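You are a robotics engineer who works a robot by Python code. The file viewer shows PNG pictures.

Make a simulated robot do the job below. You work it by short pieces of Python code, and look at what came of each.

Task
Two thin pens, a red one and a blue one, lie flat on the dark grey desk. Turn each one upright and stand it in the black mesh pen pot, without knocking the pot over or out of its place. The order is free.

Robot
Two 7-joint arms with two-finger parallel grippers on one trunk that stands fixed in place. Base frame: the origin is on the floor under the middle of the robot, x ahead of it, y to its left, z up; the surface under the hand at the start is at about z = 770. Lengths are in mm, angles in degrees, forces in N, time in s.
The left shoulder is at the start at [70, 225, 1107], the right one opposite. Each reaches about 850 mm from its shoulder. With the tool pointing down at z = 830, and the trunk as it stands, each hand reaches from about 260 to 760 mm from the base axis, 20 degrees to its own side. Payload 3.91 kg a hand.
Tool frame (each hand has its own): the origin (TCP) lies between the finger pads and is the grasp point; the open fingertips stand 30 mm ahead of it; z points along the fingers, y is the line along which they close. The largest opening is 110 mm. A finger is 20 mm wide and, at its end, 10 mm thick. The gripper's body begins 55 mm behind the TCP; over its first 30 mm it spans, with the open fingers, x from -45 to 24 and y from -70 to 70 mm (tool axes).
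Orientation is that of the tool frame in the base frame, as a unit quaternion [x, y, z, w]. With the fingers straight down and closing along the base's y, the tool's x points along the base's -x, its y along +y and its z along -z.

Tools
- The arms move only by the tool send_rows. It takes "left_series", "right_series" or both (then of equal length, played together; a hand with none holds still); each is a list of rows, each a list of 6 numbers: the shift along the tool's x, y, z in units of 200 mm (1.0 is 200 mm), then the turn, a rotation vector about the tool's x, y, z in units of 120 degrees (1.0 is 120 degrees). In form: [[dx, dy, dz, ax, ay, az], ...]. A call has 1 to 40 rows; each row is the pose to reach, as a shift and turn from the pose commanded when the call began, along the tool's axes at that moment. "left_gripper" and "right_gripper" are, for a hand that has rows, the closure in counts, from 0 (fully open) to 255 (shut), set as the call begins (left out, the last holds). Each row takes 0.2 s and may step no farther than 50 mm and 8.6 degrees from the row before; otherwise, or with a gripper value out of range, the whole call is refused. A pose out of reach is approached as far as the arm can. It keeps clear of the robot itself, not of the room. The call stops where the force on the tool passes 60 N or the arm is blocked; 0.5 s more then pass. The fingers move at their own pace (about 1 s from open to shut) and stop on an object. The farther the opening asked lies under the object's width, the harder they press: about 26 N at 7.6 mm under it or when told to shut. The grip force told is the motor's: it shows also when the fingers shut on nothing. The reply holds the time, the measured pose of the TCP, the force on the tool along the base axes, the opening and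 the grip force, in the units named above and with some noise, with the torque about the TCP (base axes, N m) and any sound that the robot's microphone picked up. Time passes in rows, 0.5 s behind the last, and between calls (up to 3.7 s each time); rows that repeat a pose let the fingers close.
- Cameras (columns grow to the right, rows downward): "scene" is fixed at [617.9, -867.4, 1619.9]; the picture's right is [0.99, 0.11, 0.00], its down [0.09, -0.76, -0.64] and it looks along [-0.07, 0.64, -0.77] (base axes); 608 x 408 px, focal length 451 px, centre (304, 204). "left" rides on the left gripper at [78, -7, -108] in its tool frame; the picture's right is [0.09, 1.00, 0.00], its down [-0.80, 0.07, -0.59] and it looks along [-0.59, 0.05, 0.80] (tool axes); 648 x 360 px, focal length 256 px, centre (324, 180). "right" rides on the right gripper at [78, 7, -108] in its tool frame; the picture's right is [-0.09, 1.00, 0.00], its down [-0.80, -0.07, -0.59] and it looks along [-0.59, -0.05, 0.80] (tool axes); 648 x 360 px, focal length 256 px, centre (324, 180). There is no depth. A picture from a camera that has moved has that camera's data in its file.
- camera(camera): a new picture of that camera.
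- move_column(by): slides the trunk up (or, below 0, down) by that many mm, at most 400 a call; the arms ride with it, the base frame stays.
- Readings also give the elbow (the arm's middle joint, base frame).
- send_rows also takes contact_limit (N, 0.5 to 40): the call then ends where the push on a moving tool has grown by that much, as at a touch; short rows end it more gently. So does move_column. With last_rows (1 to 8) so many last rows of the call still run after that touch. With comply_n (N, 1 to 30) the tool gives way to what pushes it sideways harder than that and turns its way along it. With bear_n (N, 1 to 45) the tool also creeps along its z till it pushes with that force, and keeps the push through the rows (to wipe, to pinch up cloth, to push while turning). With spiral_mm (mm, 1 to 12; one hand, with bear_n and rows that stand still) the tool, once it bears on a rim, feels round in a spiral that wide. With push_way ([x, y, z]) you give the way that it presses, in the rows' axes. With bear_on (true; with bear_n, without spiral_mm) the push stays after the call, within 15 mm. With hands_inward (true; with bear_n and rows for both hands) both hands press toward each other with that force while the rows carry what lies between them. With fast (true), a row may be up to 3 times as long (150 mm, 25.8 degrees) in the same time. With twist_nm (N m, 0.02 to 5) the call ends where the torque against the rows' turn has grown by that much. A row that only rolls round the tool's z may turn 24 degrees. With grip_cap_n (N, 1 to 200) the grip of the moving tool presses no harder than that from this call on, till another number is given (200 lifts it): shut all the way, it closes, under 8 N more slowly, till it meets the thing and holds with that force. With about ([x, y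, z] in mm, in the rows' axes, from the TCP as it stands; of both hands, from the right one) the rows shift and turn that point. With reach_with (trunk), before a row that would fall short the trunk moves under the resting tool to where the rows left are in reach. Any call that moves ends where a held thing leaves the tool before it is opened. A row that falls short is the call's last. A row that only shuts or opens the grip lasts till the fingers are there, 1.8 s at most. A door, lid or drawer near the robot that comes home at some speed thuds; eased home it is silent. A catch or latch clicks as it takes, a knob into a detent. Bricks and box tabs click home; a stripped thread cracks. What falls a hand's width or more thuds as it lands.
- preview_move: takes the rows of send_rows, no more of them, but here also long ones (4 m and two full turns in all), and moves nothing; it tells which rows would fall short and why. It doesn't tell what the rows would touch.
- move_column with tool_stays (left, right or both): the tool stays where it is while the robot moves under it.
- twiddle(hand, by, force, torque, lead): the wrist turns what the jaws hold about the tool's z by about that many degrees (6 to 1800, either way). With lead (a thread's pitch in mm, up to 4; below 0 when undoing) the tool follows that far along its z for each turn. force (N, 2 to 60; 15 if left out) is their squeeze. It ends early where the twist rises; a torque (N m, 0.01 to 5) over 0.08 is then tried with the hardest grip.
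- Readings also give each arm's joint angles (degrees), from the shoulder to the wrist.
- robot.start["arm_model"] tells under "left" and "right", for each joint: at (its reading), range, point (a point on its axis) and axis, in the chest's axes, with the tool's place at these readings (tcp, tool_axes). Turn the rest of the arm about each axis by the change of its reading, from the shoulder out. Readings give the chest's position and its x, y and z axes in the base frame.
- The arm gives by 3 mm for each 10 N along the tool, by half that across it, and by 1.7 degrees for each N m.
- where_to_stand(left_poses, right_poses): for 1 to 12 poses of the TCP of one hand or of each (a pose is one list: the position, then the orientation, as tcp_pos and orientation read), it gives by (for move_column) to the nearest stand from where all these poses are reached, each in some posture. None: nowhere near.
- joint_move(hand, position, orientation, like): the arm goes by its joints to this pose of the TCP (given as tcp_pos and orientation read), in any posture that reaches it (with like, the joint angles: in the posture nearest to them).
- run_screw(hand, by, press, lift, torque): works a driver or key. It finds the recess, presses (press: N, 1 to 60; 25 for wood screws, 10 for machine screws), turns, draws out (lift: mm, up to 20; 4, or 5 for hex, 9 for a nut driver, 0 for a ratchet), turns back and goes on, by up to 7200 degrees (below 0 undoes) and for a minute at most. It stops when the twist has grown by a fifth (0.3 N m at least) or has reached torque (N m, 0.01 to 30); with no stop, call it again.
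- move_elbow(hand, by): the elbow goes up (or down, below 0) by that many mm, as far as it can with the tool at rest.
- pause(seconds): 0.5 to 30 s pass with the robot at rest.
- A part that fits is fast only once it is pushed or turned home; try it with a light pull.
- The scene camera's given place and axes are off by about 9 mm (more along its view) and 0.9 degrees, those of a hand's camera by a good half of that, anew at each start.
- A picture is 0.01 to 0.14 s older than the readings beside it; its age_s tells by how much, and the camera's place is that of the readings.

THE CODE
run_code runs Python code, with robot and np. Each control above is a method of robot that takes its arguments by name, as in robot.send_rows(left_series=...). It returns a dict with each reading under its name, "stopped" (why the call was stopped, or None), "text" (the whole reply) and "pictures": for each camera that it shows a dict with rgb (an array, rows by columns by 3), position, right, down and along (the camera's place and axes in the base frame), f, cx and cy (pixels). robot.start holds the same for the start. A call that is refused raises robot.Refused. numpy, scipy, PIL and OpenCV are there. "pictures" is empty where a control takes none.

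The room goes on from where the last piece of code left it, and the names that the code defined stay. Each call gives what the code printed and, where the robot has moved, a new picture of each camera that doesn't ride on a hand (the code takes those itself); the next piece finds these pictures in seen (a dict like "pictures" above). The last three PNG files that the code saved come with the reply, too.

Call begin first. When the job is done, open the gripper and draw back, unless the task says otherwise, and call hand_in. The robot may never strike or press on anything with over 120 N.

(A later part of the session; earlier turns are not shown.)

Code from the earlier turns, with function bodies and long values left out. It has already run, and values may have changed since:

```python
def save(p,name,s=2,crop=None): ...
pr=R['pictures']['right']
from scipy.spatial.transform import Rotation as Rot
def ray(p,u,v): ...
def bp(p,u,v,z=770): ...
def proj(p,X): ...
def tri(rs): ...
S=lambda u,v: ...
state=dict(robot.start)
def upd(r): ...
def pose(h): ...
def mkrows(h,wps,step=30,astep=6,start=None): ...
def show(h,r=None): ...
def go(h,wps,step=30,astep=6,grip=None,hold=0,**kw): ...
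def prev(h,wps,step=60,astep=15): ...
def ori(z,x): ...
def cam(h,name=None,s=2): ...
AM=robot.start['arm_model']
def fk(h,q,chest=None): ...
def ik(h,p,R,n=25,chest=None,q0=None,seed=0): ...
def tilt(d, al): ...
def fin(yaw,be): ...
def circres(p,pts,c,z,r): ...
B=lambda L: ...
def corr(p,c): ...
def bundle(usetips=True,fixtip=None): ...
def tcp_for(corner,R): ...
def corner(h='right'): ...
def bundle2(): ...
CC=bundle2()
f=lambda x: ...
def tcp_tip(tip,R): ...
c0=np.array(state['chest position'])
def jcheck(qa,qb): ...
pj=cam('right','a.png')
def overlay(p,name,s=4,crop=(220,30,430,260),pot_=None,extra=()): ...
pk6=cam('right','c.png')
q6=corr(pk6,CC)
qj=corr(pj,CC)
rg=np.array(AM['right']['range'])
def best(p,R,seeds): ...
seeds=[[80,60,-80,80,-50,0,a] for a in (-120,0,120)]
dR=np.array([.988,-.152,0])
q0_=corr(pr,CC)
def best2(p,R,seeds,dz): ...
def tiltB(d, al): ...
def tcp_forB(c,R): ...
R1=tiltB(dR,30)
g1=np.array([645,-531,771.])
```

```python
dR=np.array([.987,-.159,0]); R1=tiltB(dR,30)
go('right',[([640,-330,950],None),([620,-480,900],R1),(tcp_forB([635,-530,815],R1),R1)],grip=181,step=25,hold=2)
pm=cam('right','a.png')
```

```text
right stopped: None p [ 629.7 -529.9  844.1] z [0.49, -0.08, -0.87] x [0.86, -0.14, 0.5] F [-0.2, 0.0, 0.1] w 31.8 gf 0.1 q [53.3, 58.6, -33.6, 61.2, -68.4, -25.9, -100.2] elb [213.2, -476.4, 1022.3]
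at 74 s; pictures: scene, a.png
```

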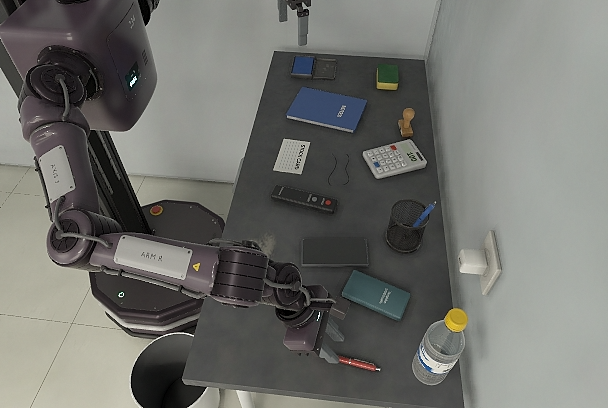

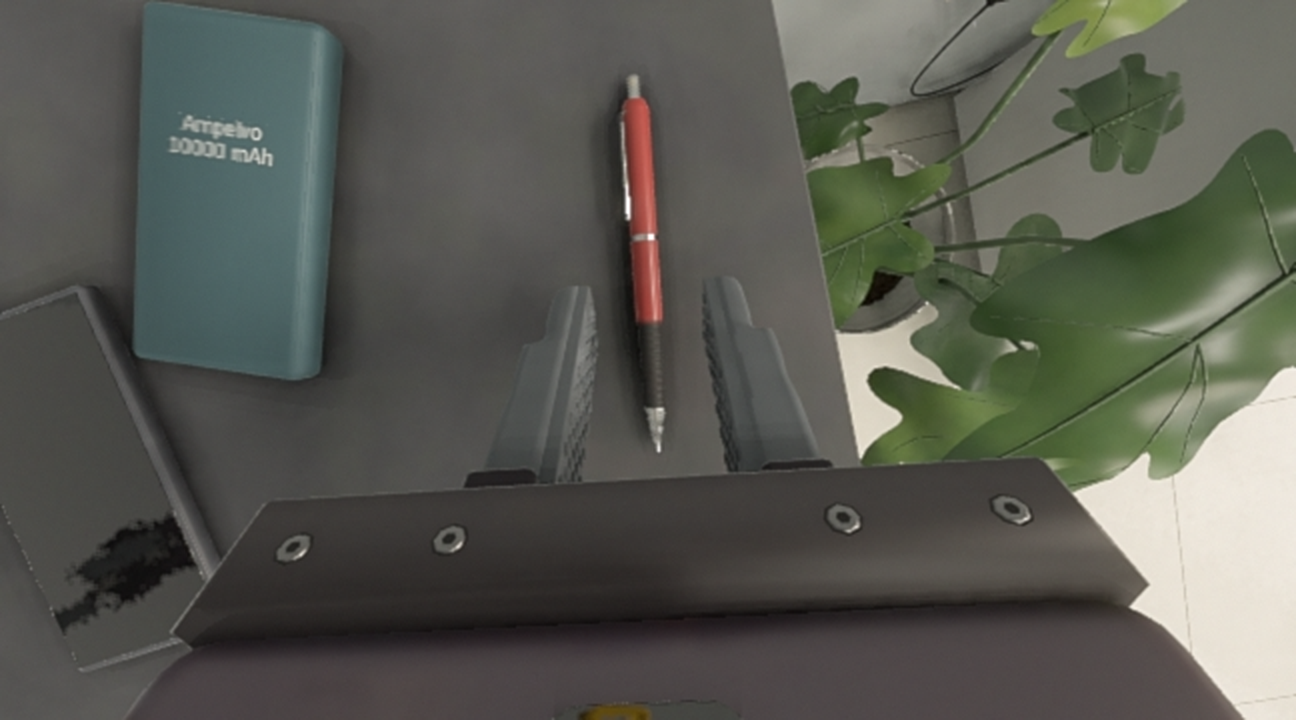

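```python
q=corr(pm,CC); P={}
for nm,uv,z in [('end',(632,74),776),('clipend',(628,220),777),('ring',(644,237),781),('black',(649,321),781),('tip',(659,452),776)]:
    P[nm]=bp(q,uv[0]/2,uv[1]/2,z); print(nm,P[nm])
d=P['end']-P['tip']; Lr=np.linalg.norm(d); dR=d/Lr; print(Lr,np.round(dR,3).tolist())
R1=tiltB(dR,30); g=P['tip']+dR*58; print(g)
def cornerB():
    p,R=pose('right'); return p+R.apply([-10,0,30])
go('right',[(tcp_forB([g[0],g[1],790],R1),R1)],step=8,hold=1); print(cornerB())
go('right',[(tcp_forB([g[0],g[1],763],R1),R1)],step=1,contact_limit=2.5); print(cornerB())
pn=cam('right','a.png'); save(pn,'b.png',5,(260,20,400,245))
```

```text
end [ 727.9 -543.5  776. ]
clipend [ 676.7 -530.2  777. ]
ring [ 668.7 -534.7  781. ]
black [ 637.9 -529.6  781. ]
tip [ 586.2 -521.7  776. ]
143.36326794305282 [0.988, -0.152, 0.0]
[ 643.5 -530.5  776. ]
right stopped: None p [ 637.2 -527.8  820.2] z [0.49, -0.07, -0.87] x [0.86, -0.13, 0.5] F [-0.6, -0.1, -0.1] w 31.8 gf 0.0 q [53.0, 56.6, -35.0, 57.5, -64.9, -25.1, -103.6] elb [220.7, -469.8, 1016.8]
[ 643.4 -528.6  789.2]
right stopped: stopped in row 22 (right hand): the force on the tool changed by as much as was asked; the commanded pose now lies on the row's line, as far along as the tool got p [ 637.4 -529.5  801.1] z [0.49, -0.07, -0.87] x [0.86, -0.13, 0.5] F [0.2, -0.3, 1.9] w 31.7 gf 0.0 q [51.3, 56.1, -35.8, 56.5, -62.0, -24.2, -104.8] elb [218.2, -469.5, 1011.4]
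[ 643.6 -530.4  770.1]
at 80 s; pictures: scene, a.png, b.png
```

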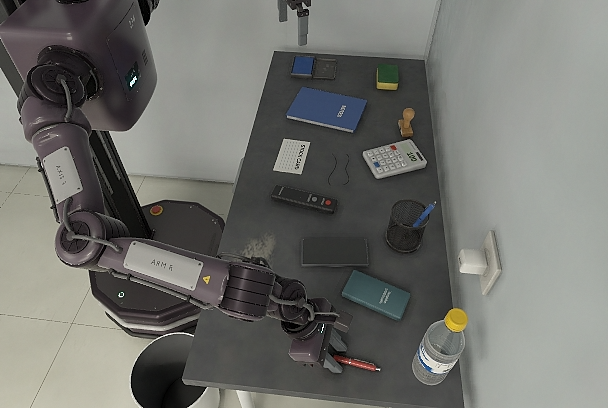

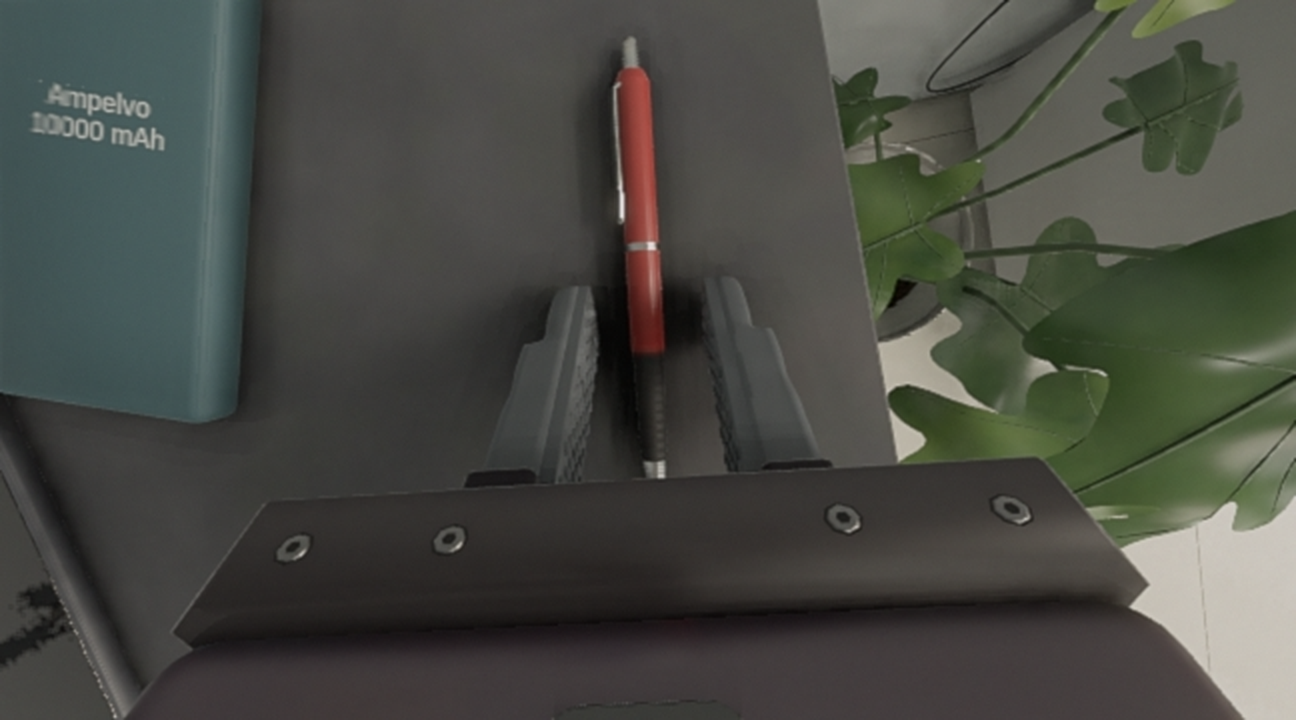

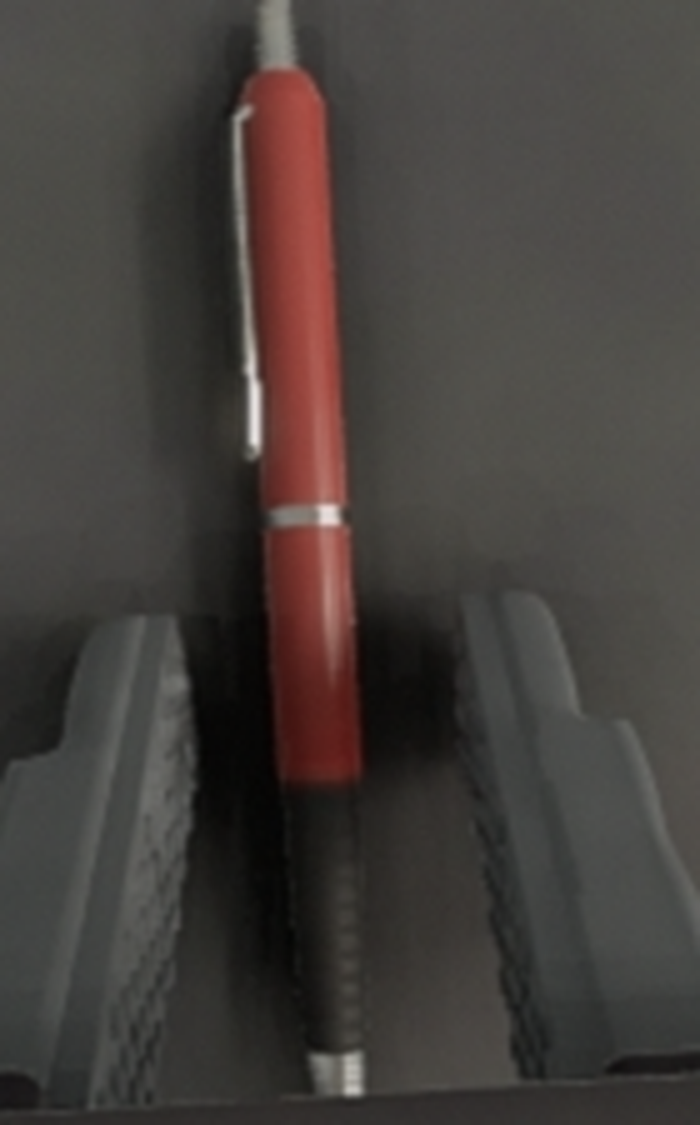

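```python
p,R=pose('right')
go('right',[(p+[0,0,0.7],None)],step=2,hold=2); print(cornerB(),state.get('right_mean force'))
r=upd(robot.send_rows(right_series=[[0]*6]*7,right_gripper=255,grip_cap_n=20)); show('right'); print(r.get('right_mean force'))
pG,RG=pose('right'); print(cornerB())
go('right',[(pG+[0,0,10],None),(pG+[0,0,45],None)],step=6,hold=2)
po=cam('right','a.png')
```

```text
right stopped: None p [ 637.4 -529.5  801.6] z [0.5, -0.07, -0.86] x [0.85, -0.14, 0.51] F [0.6, 0.1, -0.5] w 31.8 gf 0.1 q [50.7, 56.5, -35.5, 57.3, -61.6, -24.2, -104.0] elb [215.0, -467.9, 1008.9]
[ 643.9 -530.4  770.7] [0.03, -0.24, 0.36]
right stopped: None p [ 638.1 -529.   801.5] z [0.5, -0.08, -0.87] x [0.85, -0.14, 0.5] F [-0.1, 0.6, 0.4] w 9.1 gf 18.1 q [51.2, 56.1, -35.8, 56.9, -61.7, -24.5, -104.2] elb [216.2, -468.7, 1009.4]
[-0.04, -0.17, 0.06]
[ 644.4 -530.   770.5]
right stopped: None p [ 639.9 -528.7  847.8] z [0.49, -0.07, -0.87] x [0.86, -0.14, 0.5] F [-0.3, -0.1, 0.7] w 9.1 gf 18.0 q [56.3, 56.9, -35.0, 57.9, -68.5, -26.5, -101.6] elb [224.3, -470.5, 1022.3]
at 86 s; pictures: scene, a.png
```

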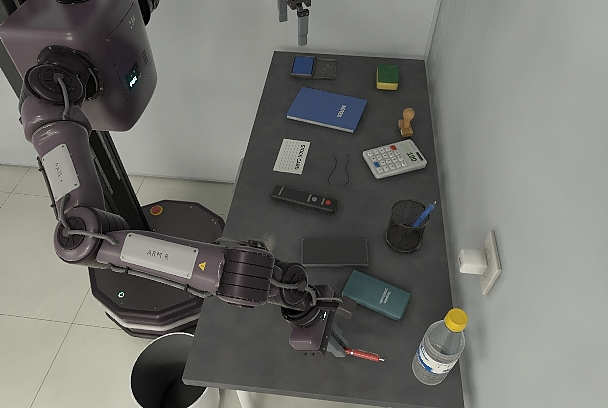

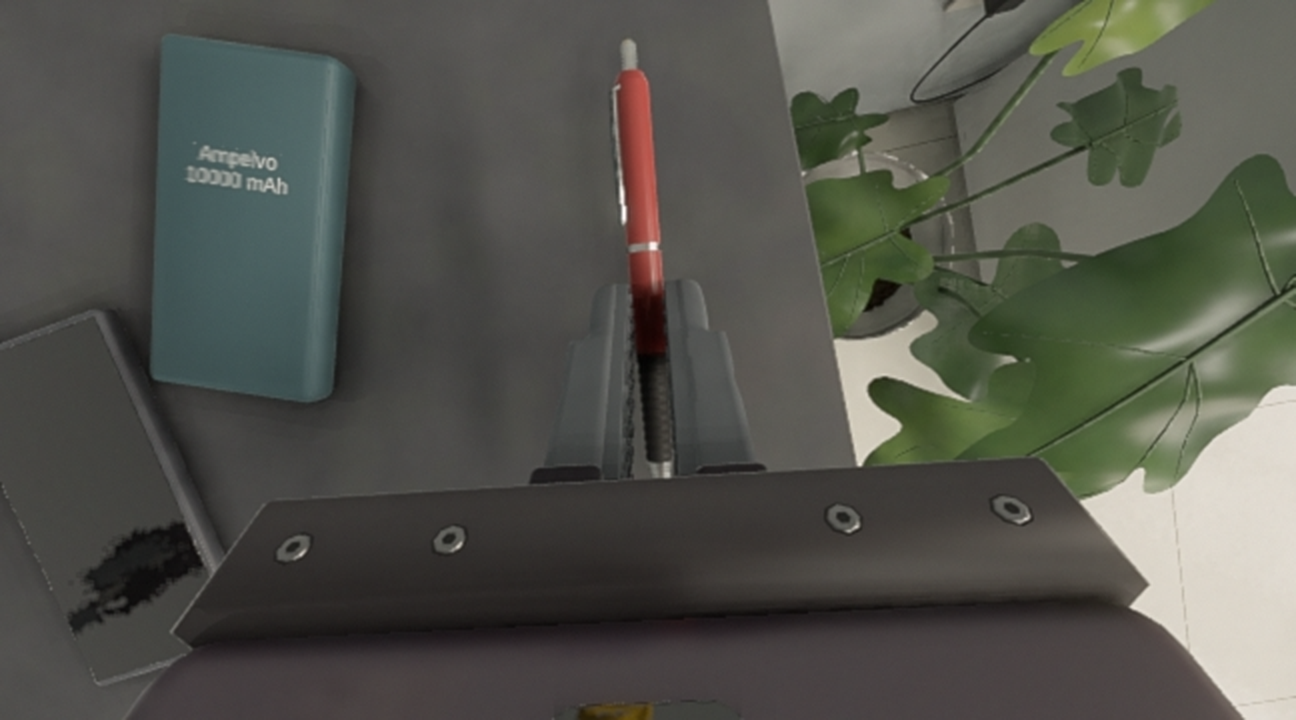

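```python
ang=-86; d2=np.array([np.cos(np.radians(ang)),np.sin(np.radians(ang)),0]); cc=np.array([530,-455,771.]); R2=tiltB(d2,30); R3=tilt(-d2,30); up=np.array([0,0,40.])
prev('right',[(tcp_forB(cc-d2*14+up,R2),R2),(tcp_forB(cc-d2*14-[0,0,4],R2),R2)],step=25,astep=5)
r=go('right',[(tcp_forB(cc-d2*14+up,R2),R2)],step=25,astep=5,hold=2); print(cornerB())
prev('right',[(tcp_forB(cc-d2*14-[0,0,4],R2),R2)],step=5)
pp_=cam('right','a.png')
```

```text
every row is in reach
right stopped: None p [ 524.6 -434.3  837.9] z [0.04, -0.5, -0.86] x [0.05, -0.86, 0.5] F [-0.2, 0.5, -0.7] w 9.1 gf 17.9 q [109.8, 46.7, -127.6, 85.2, -84.0, -10.6, 32.6] elb [279.1, -431.3, 1172.2]
[ 525.3 -440.7  806.9]
every row is in reach
at 90 s; pictures: scene, a.png
```

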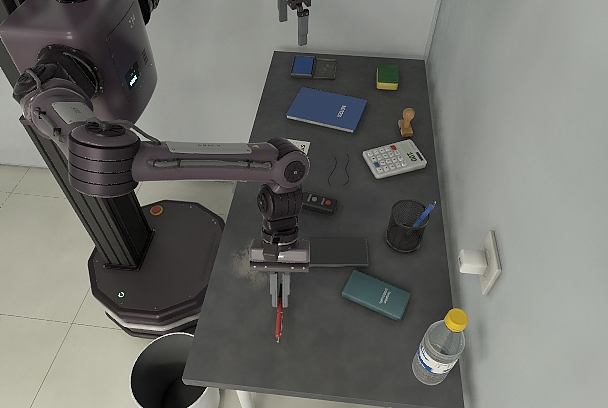

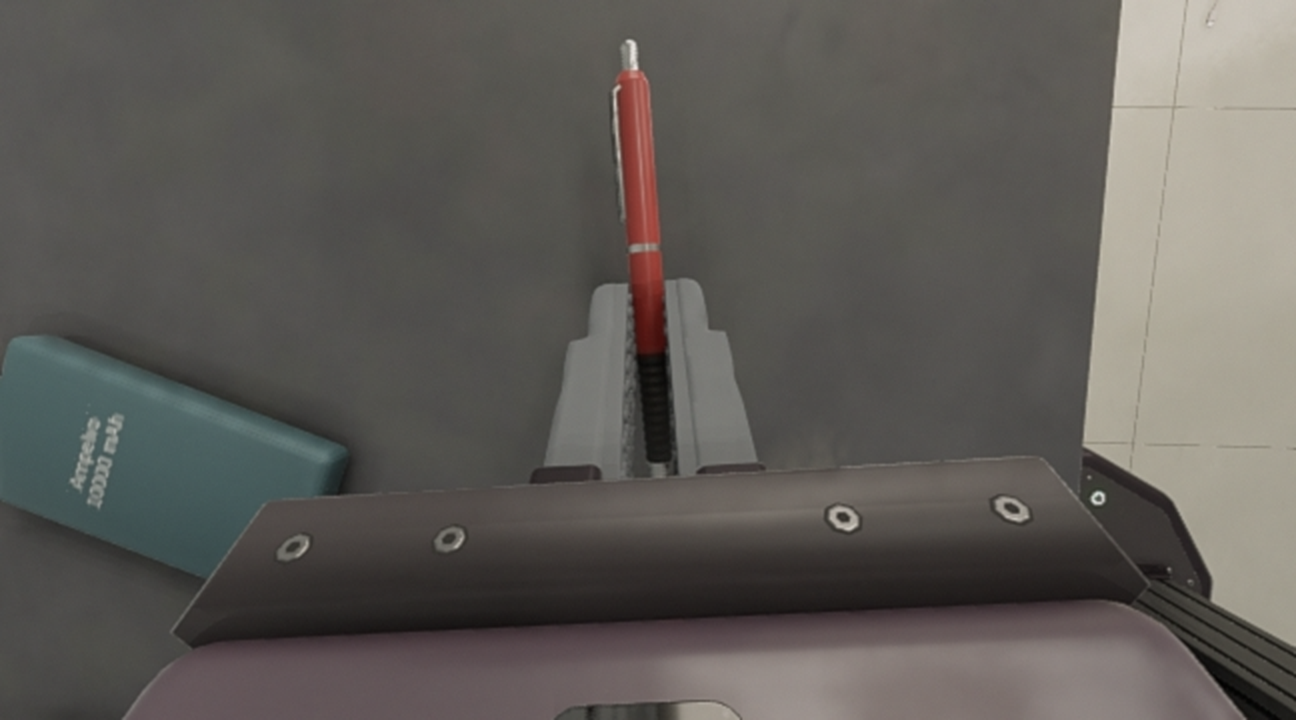

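```python
c_=cornerB()
go('right',[(tcp_forB([c_[0],c_[1],782],R2),R2)],step=5,hold=1); print(cornerB())
go('right',[(tcp_forB([c_[0],c_[1],766],R2),R2)],step=0.8,contact_limit=2); print(cornerB())
pq=cam('right'); save(pq,'b.png',4,(260,0,400,245))
```

```text
right stopped: None p [ 527.5 -435.   813.1] z [0.03, -0.5, -0.86] x [0.06, -0.86, 0.5] F [-0.4, -0.5, -0.8] w 9.1 gf 18.4 q [106.4, 45.5, -127.8, 82.8, -81.6, -11.2, 32.3] elb [286.7, -429.1, 1158.3]
[ 527.8 -441.4  782.1]
right stopped: stopped in row 20 (right hand): the force on the tool changed by as much as was asked; the commanded pose now lies on the row's line, as far along as the tool got p [ 523.7 -435.1  800.9] z [0.03, -0.5, -0.86] x [0.07, -0.86, 0.5] F [0.5, 0.2, 0.6] w 9.1 gf 18.3 q [105.0, 45.6, -128.0, 83.2, -80.4, -12.2, 32.5] elb [287.6, -427.4, 1153.1]
[ 524.  -441.5  769.9]
at 96 s; pictures: scene, b.png
```

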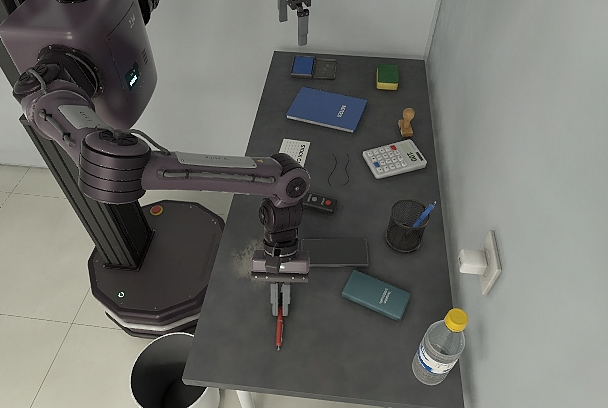

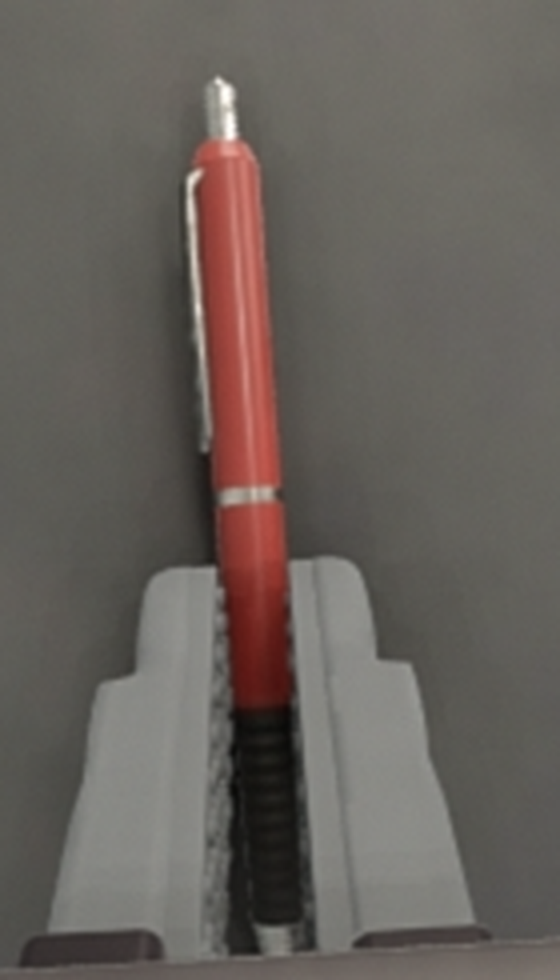

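```python
r=upd(robot.send_rows(right_series=[[0]*6]*5,right_gripper=181)); show('right')
p,R=pose('right')
go('right',[(p+[0,0,35],None)],step=8,hold=1)
cc=np.array([525,-455,771.])
prev('right',[(tcp_for(cc+d2*14+up,R3),R3),(tcp_for(cc+d2*14-[0,0,4],R3),R3)],step=20,astep=5)
ps=cam('right','a.png')
```

```text
right stopped: None p [ 523.8 -435.4  801. ] z [0.03, -0.5, -0.87] x [0.07, -0.86, 0.5] F [-0.5, -0.1, -0.1] w 31.8 gf 0.0 q [105.0, 45.7, -128.0, 83.1, -80.3, -12.2, 32.4] elb [284.5, -428.3, 1156.2]
right stopped: None p [ 524.8 -434.7  836.6] z [0.03, -0.5, -0.87] x [0.07, -0.86, 0.5] F [0.4, 0.0, -0.4] w 31.8 gf 0.1 q [108.9, 47.0, -126.4, 84.7, -84.7, -11.1, 31.4] elb [277.9, -434.4, 1165.8]
every row is in reach
at 99 s; pictures: scene, a.png
```

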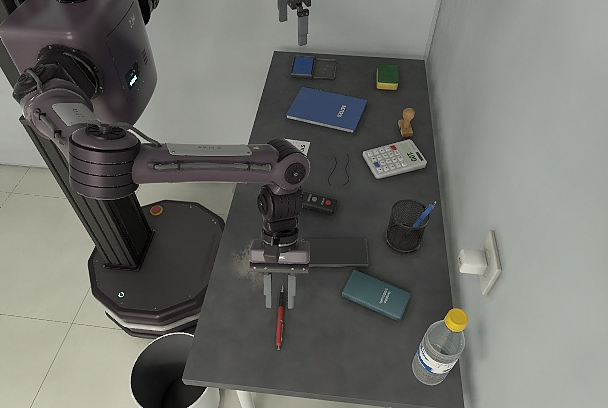

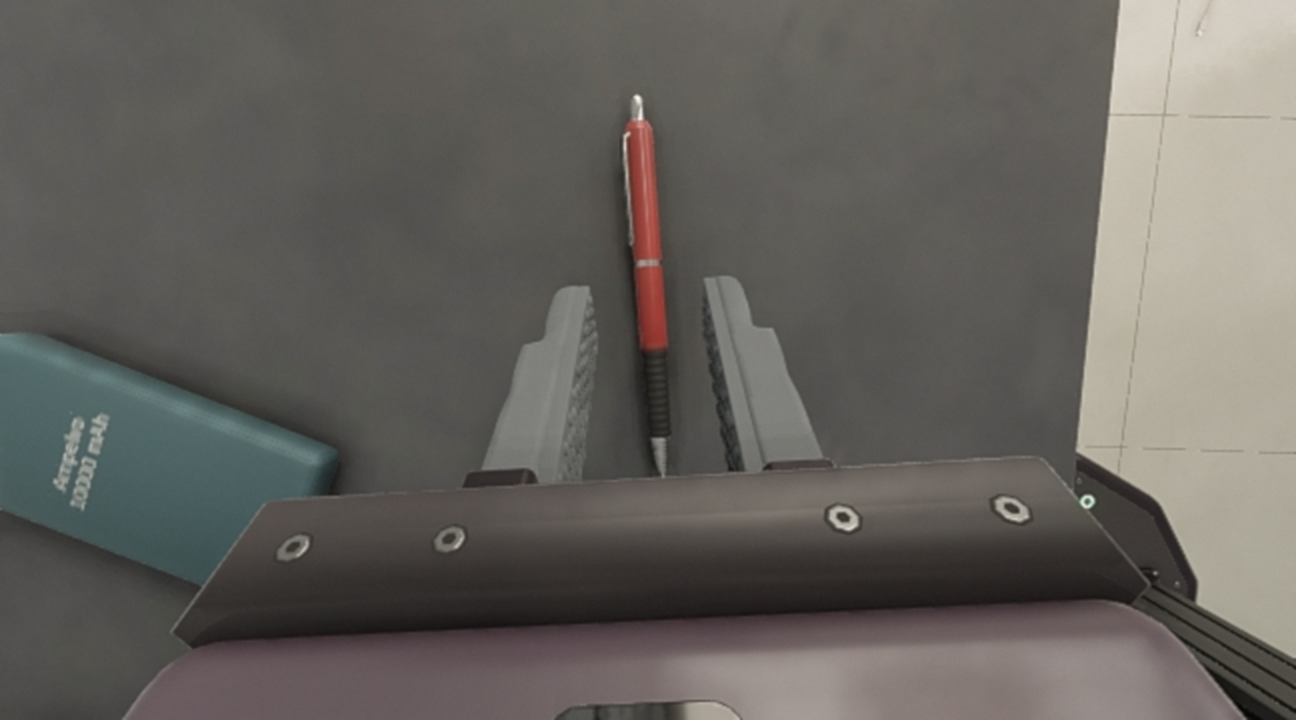

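```python
q=corr(ps,CC); Pe=bp(q,637/2,95/2,775.5); Pt=bp(q,663/2,478/2,775.5); print(Pe,Pt,np.linalg.norm(Pe-Pt),bp(q,632/2,246/2,776))
d3=(Pt-Pe)/np.linalg.norm(Pt-Pe); R3=tilt(d3,30); g=Pe+d3*58
go('right',[(tcp_for([g[0],g[1],806],R3),R3)],step=20,astep=5,hold=2); print(corner())
pt=cam('right','a.png')
prev('right',[(tcp_for([g[0],g[1],766],R3),R3)],step=5)
```

```text
[ 531.  -527.1  775.5] [ 520.2 -384.6  775.5] 142.95171693899783 [ 532.5 -473.3  776. ]
right stopped: None p [ 527.2 -477.9  835.9] z [-0.04, 0.5, -0.87] x [0.07, -0.86, -0.5] F [-0.2, -0.1, 0.9] w 31.8 gf 0.0 q [103.1, 47.1, -140.9, 41.5, -74.0, 65.9, -12.2] elb [282.9, -436.9, 1140.0]
[ 526.8 -471.5  804.9]
every row is in reach
at 103 s; pictures: scene, a.png
```

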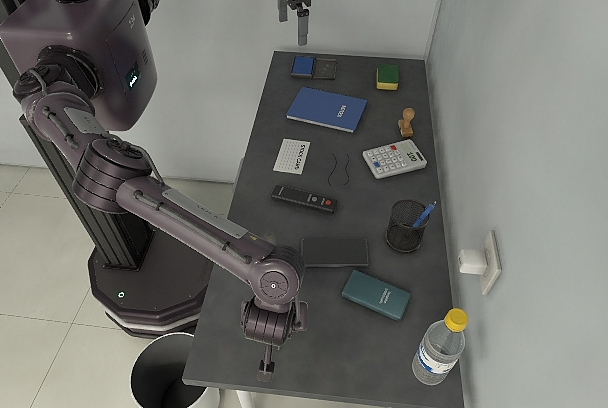

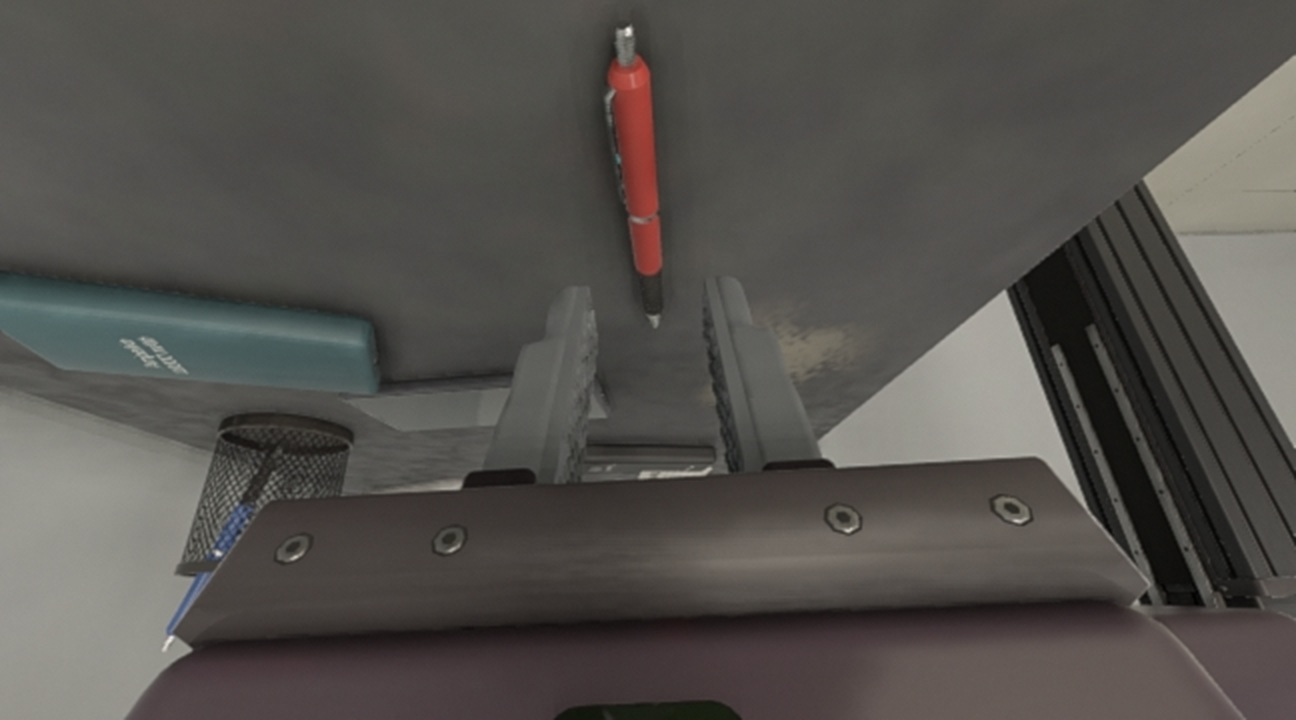

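```python
q=corr(pt,CC); Pe2=bp(q,625/2,24/2,775.5); Pt2=bp(q,656/2,329/2,775.5); print(Pe2,Pt2,np.linalg.norm(Pe2-Pt2))
g=(Pe+Pe2)/2+d3*58; print(g)
go('right',[(tcp_for([g[0],g[1],786],R3),R3)],step=5,hold=1); print(corner())
go('right',[(tcp_for([g[0],g[1],764],R3),R3)],step=1,contact_limit=2.5); print(corner())
pu=cam('right','a.png'); save(pu,'b.png',5,(260,20,400,245))
```

```text
[ 532.  -524.7  775.5] [ 520.5 -379.5  775.5] 145.7130817550374
[ 527.1 -468.1  775.5]
right stopped: None p [ 528.2 -472.2  817.4] z [-0.04, 0.5, -0.86] x [0.06, -0.86, -0.5] F [-0.8, 0.2, -0.1] w 31.8 gf 0.0 q [100.2, 48.0, -137.0, 42.0, -72.3, 63.0, -10.3] elb [281.4, -439.5, 1130.8]
[ 527.7 -465.7  786.4]
right stopped: stopped in row 20 (right hand): the force on the tool changed by as much as was asked; the commanded pose now lies on the row's line, as far along as the tool got p [ 526.3 -474.   801.2] z [-0.04, 0.49, -0.87] x [0.06, -0.87, -0.49] F [0.9, -0.7, 1.9] w 31.7 gf 0.1 q [97.8, 48.3, -135.3, 41.7, -70.6, 61.6, -9.6] elb [278.6, -443.6, 1122.1]
[ 525.8 -467.9  770.2]
at 109 s; pictures: scene, a.png, b.png
```

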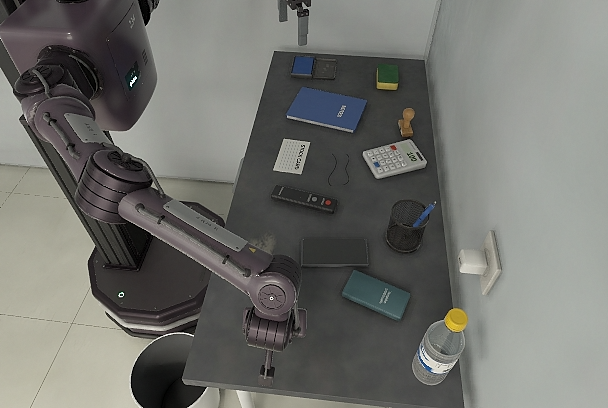

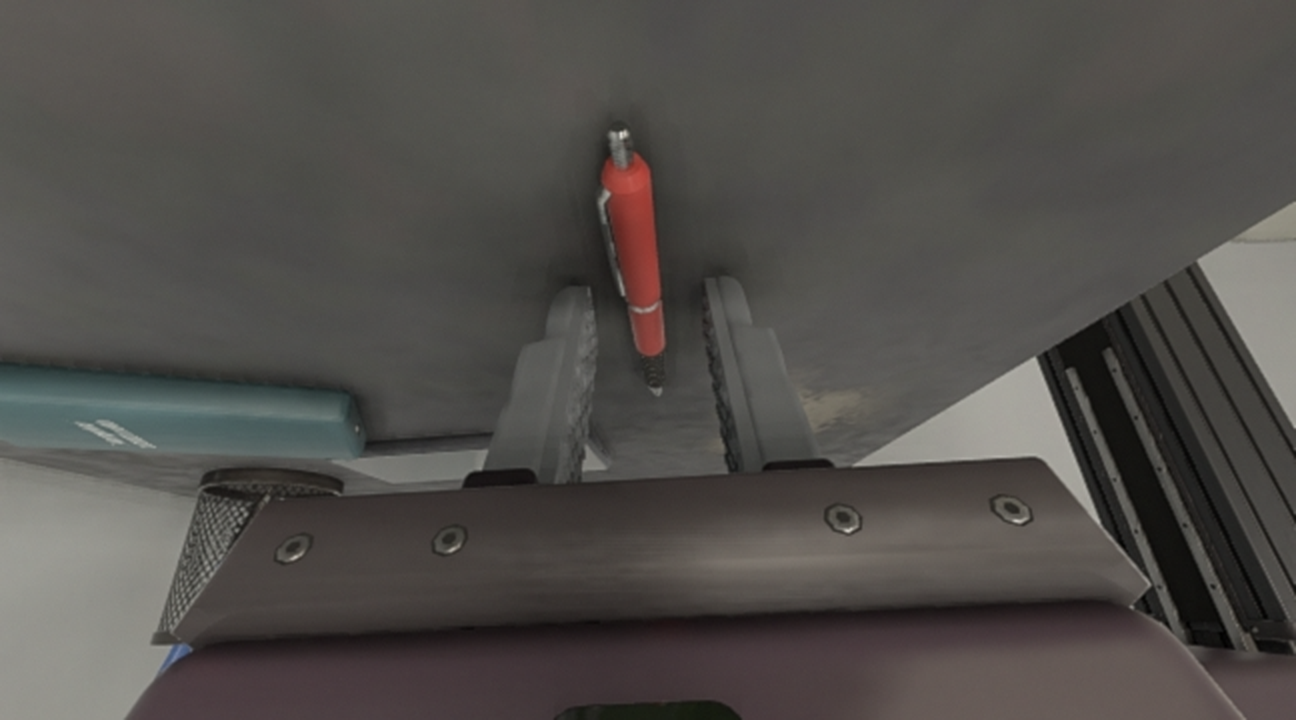

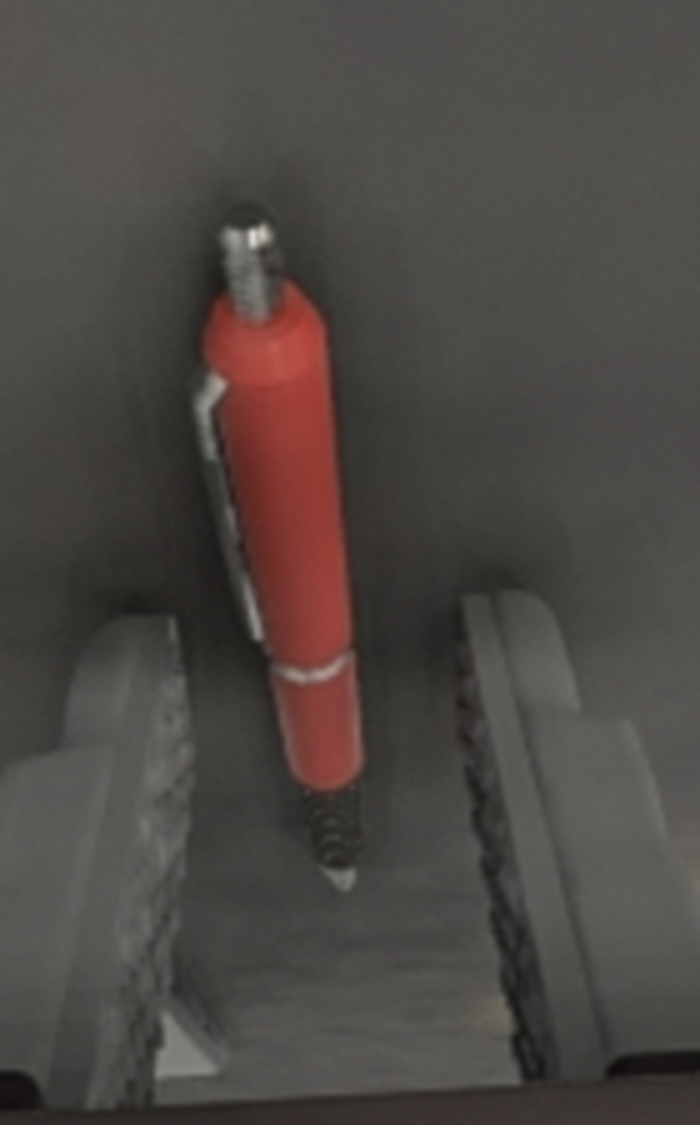

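```python
p,R=pose('right')
go('right',[(p+[0,0,0.7],None),(p+d3*3+[0.8,0,0.7],None)],step=2,hold=2); print(corner(),state.get('right_mean force'))
r=upd(robot.send_rows(right_series=[[0]*6]*7,right_gripper=255,grip_cap_n=20)); show('right'); print(r.get('right_mean force'))
pG,RG=pose('right'); print(corner())
mid=(Pe+Pe2)/2
endT=RG.inv().apply(mid-pG); tipT=RG.inv().apply(mid+d3*143.5-pG); endT[1]=0; tipT[1]=0; print(tipT,endT)
go('right',[(pG+[0,0,10],None),(pG+[0,10,60],None)],step=8,hold=2)
pv=cam('right','a.png')
p,R_=pose('right'); q=corr(pv,CC); print(2*proj(q,p+R_.apply(tipT)),2*proj(q,p+R_.apply(endT)))
```

```text
right stopped: None p [ 525.6 -471.4  801.4] z [-0.04, 0.49, -0.87] x [0.06, -0.87, -0.49] F [-0.7, -0.4, 0.3] w 32.1 gf 0.1 q [97.9, 48.6, -134.5, 42.4, -70.7, 60.7, -9.3] elb [278.7, -441.2, 1119.8]
[ 525.1 -465.3  770.4] [-0.24, -0.79, 1.44]
right stopped: None p [ 527.6 -471.9  802.5] z [-0.04, 0.5, -0.87] x [0.06, -0.86, -0.5] F [-0.7, 0.2, 0.3] w 8.8 gf 17.9 q [97.7, 48.2, -135.1, 41.8, -70.7, 61.6, -9.6] elb [283.5, -439.9, 1124.0]
[-0.03, -0.16, 0.58]
[ 527.2 -465.6  771.5]
[-63.9   0.   68. ] [60.4  0.  -3.6]
right stopped: None p [ 525.4 -460.3  862.2] z [-0.04, 0.5, -0.87] x [0.06, -0.87, -0.5] F [-0.3, -0.1, 0.0] w 8.8 gf 18.1 q [107.9, 49.8, -136.4, 47.4, -79.1, 59.6, -11.3] elb [271.0, -444.5, 1156.5]
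[659.9 390.9] [629.2 117. ]
at 115 s; pictures: scene, a.png
```

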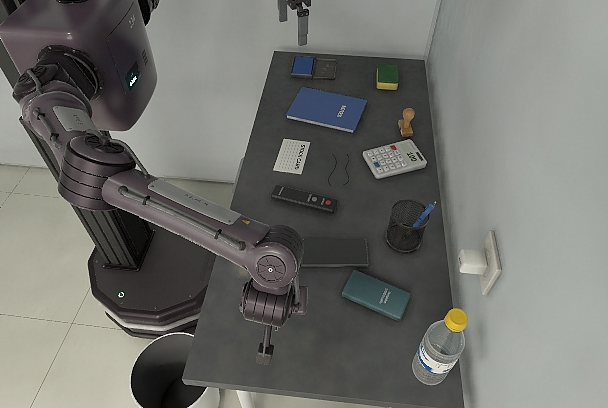

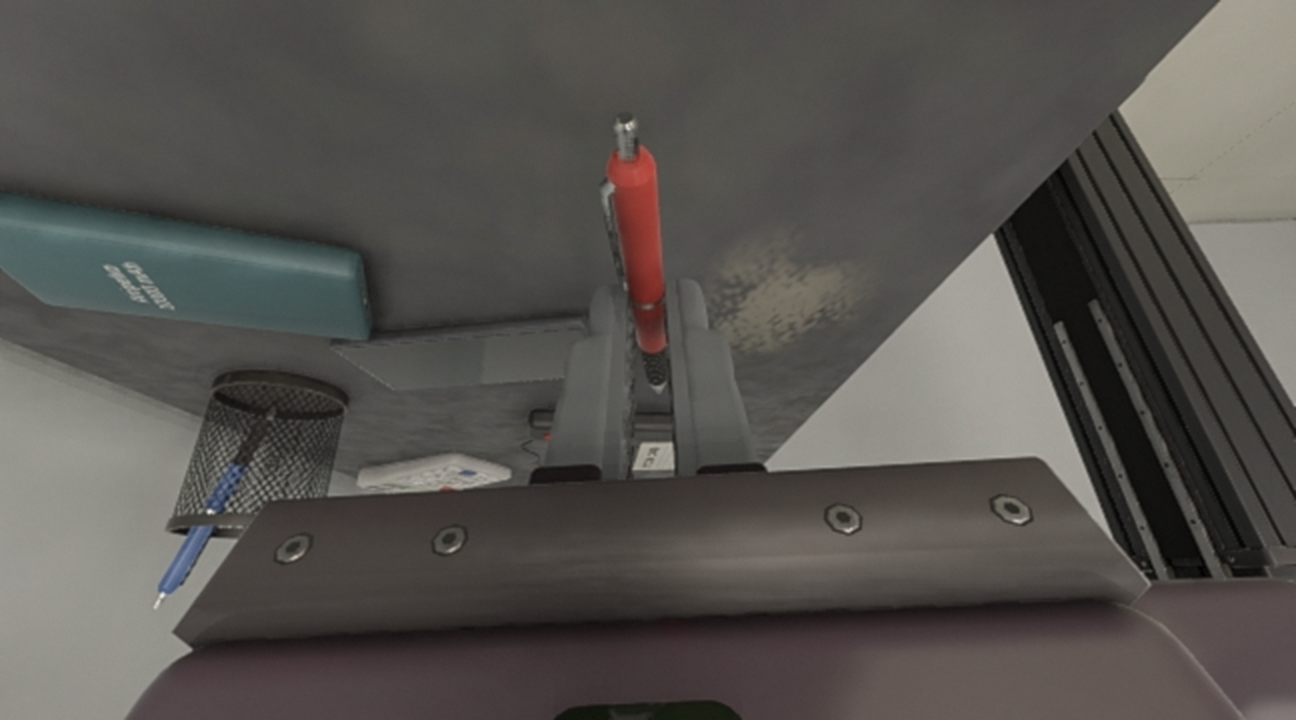

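```python
YAW=28; RF=fin(YAW,45); hd=np.array([np.cos(np.radians(YAW)),np.sin(np.radians(YAW)),0])
pc_=np.array([783,-231,0.])
def tipat(s,z): return tcp_tip(pc_+hd*s+[0,0,z],RF)
print(tipat(-10,781))
prev('right',[([540,-420,910],None),([610,-340,960],RF),(tipat(-85,890),RF),(tipat(-10,890),RF),(tipat(-10,775),RF)],step=30,astep=7)
```

```text
[ 771.6 -237.   874.3]
every row is in reach
at 115 s; pictures: scene
```

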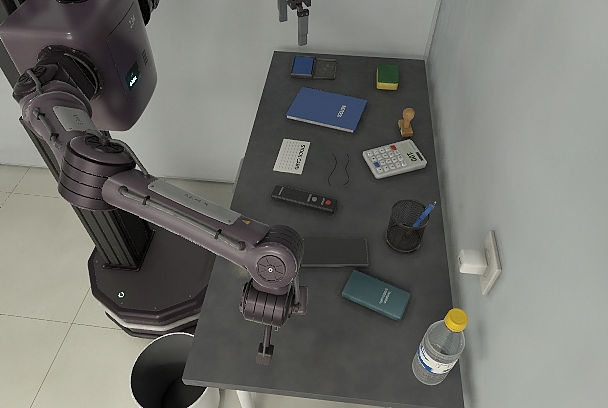

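```python
go('right',[([540,-420,910],None),([610,-340,960],RF),(tipat(-95,880),RF)],step=25,astep=6,hold=2)
pw=cam('right','a.png')
p,R_=pose('right'); print('tip',p+R_.apply(tipT))
pot=np.array([783,-231,866,41.3])
overlay(corr(pw,CC),'b.png',crop=(220,20,430,250),extra=[p+R_.apply(tipT),p+R_.apply(endT)])
prev('right',[(tipat(-10,890),RF),(tipat(-10,775),RF)],step=15)
```

```text
right stopped: None p [ 698.1 -278.2  973.2] z [0.62, 0.34, -0.71] x [0.62, 0.33, 0.71] F [-0.5, 0.3, -0.1] w 8.8 gf 17.4 q [115.1, 52.4, -119.1, 81.5, -37.0, 12.7, -79.6] elb [251.0, -454.2, 1183.1]
tip [ 700.6 -276.3  879.9]
every row is in reach
at 123 s; pictures: scene, a.png, b.png
```

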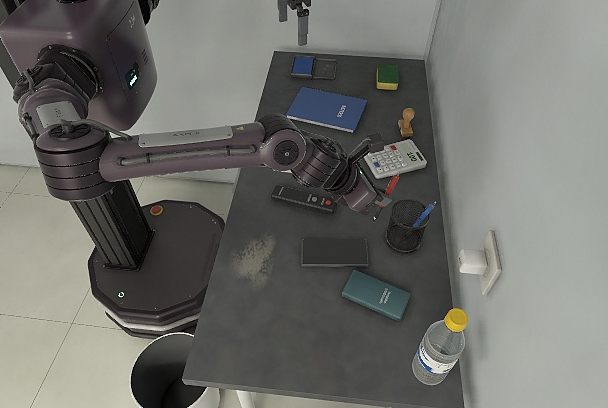

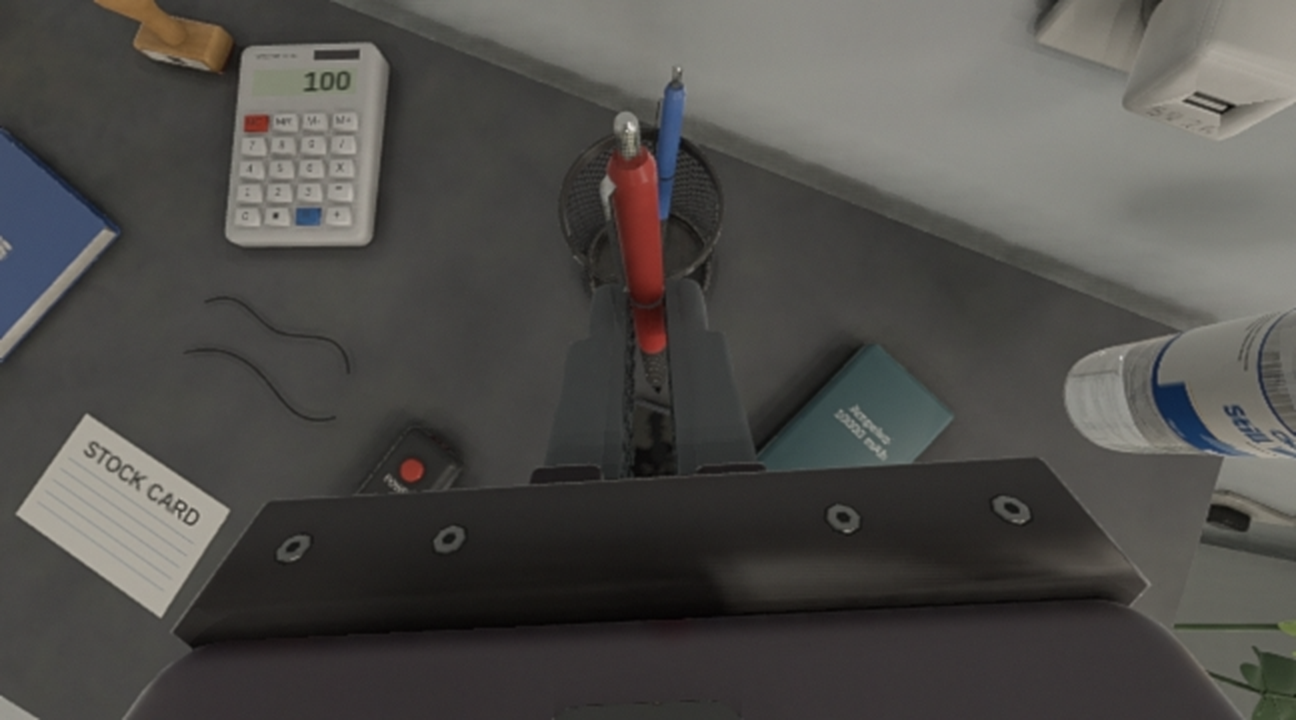

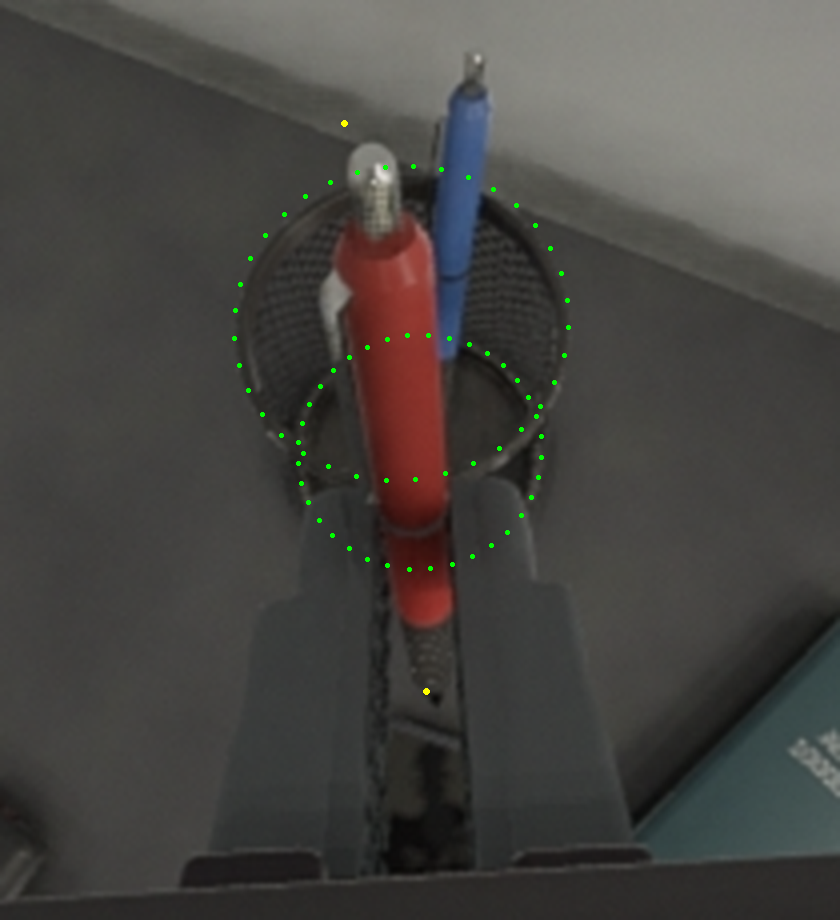

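```python
go('right',[(tipat(-60,892),RF),(tipat(-10,892),RF)],step=15,hold=2)
p,R_=pose('right'); print('tip',p+R_.apply(tipT))
go('right',[(tipat(-10,812),RF)],step=5,hold=1,contact_limit=2.5)
p,R_=pose('right'); print('tip',p+R_.apply(tipT))
px=cam('right'); overlay(corr(px,CC),'b.png',crop=(220,20,430,270))
s=cam('scene'); save(s,'a.png',7,(340,140,470,270))
```

```text
right stopped: None p [ 768.6 -235.3  985.6] z [0.62, 0.33, -0.71] x [0.63, 0.33, 0.7] F [0.4, -0.6, -0.1] w 8.8 gf 18.4 q [109.8, 35.1, -117.2, 60.2, -36.7, 18.9, -78.3] elb [314.0, -382.4, 1185.6]
tip [ 770.9 -234.3  892.3]
right stopped: None p [ 774.8 -239.7  904.3] z [0.62, 0.34, -0.71] x [0.62, 0.34, 0.71] F [0.1, -0.2, 0.1] w 8.8 gf 18.3 q [100.6, 34.8, -117.2, 58.0, -29.0, 16.1, -80.3] elb [326.4, -380.2, 1149.0]
tip [ 777.5 -238.4  811. ]
at 128 s; pictures: scene, b.png, a.png
```

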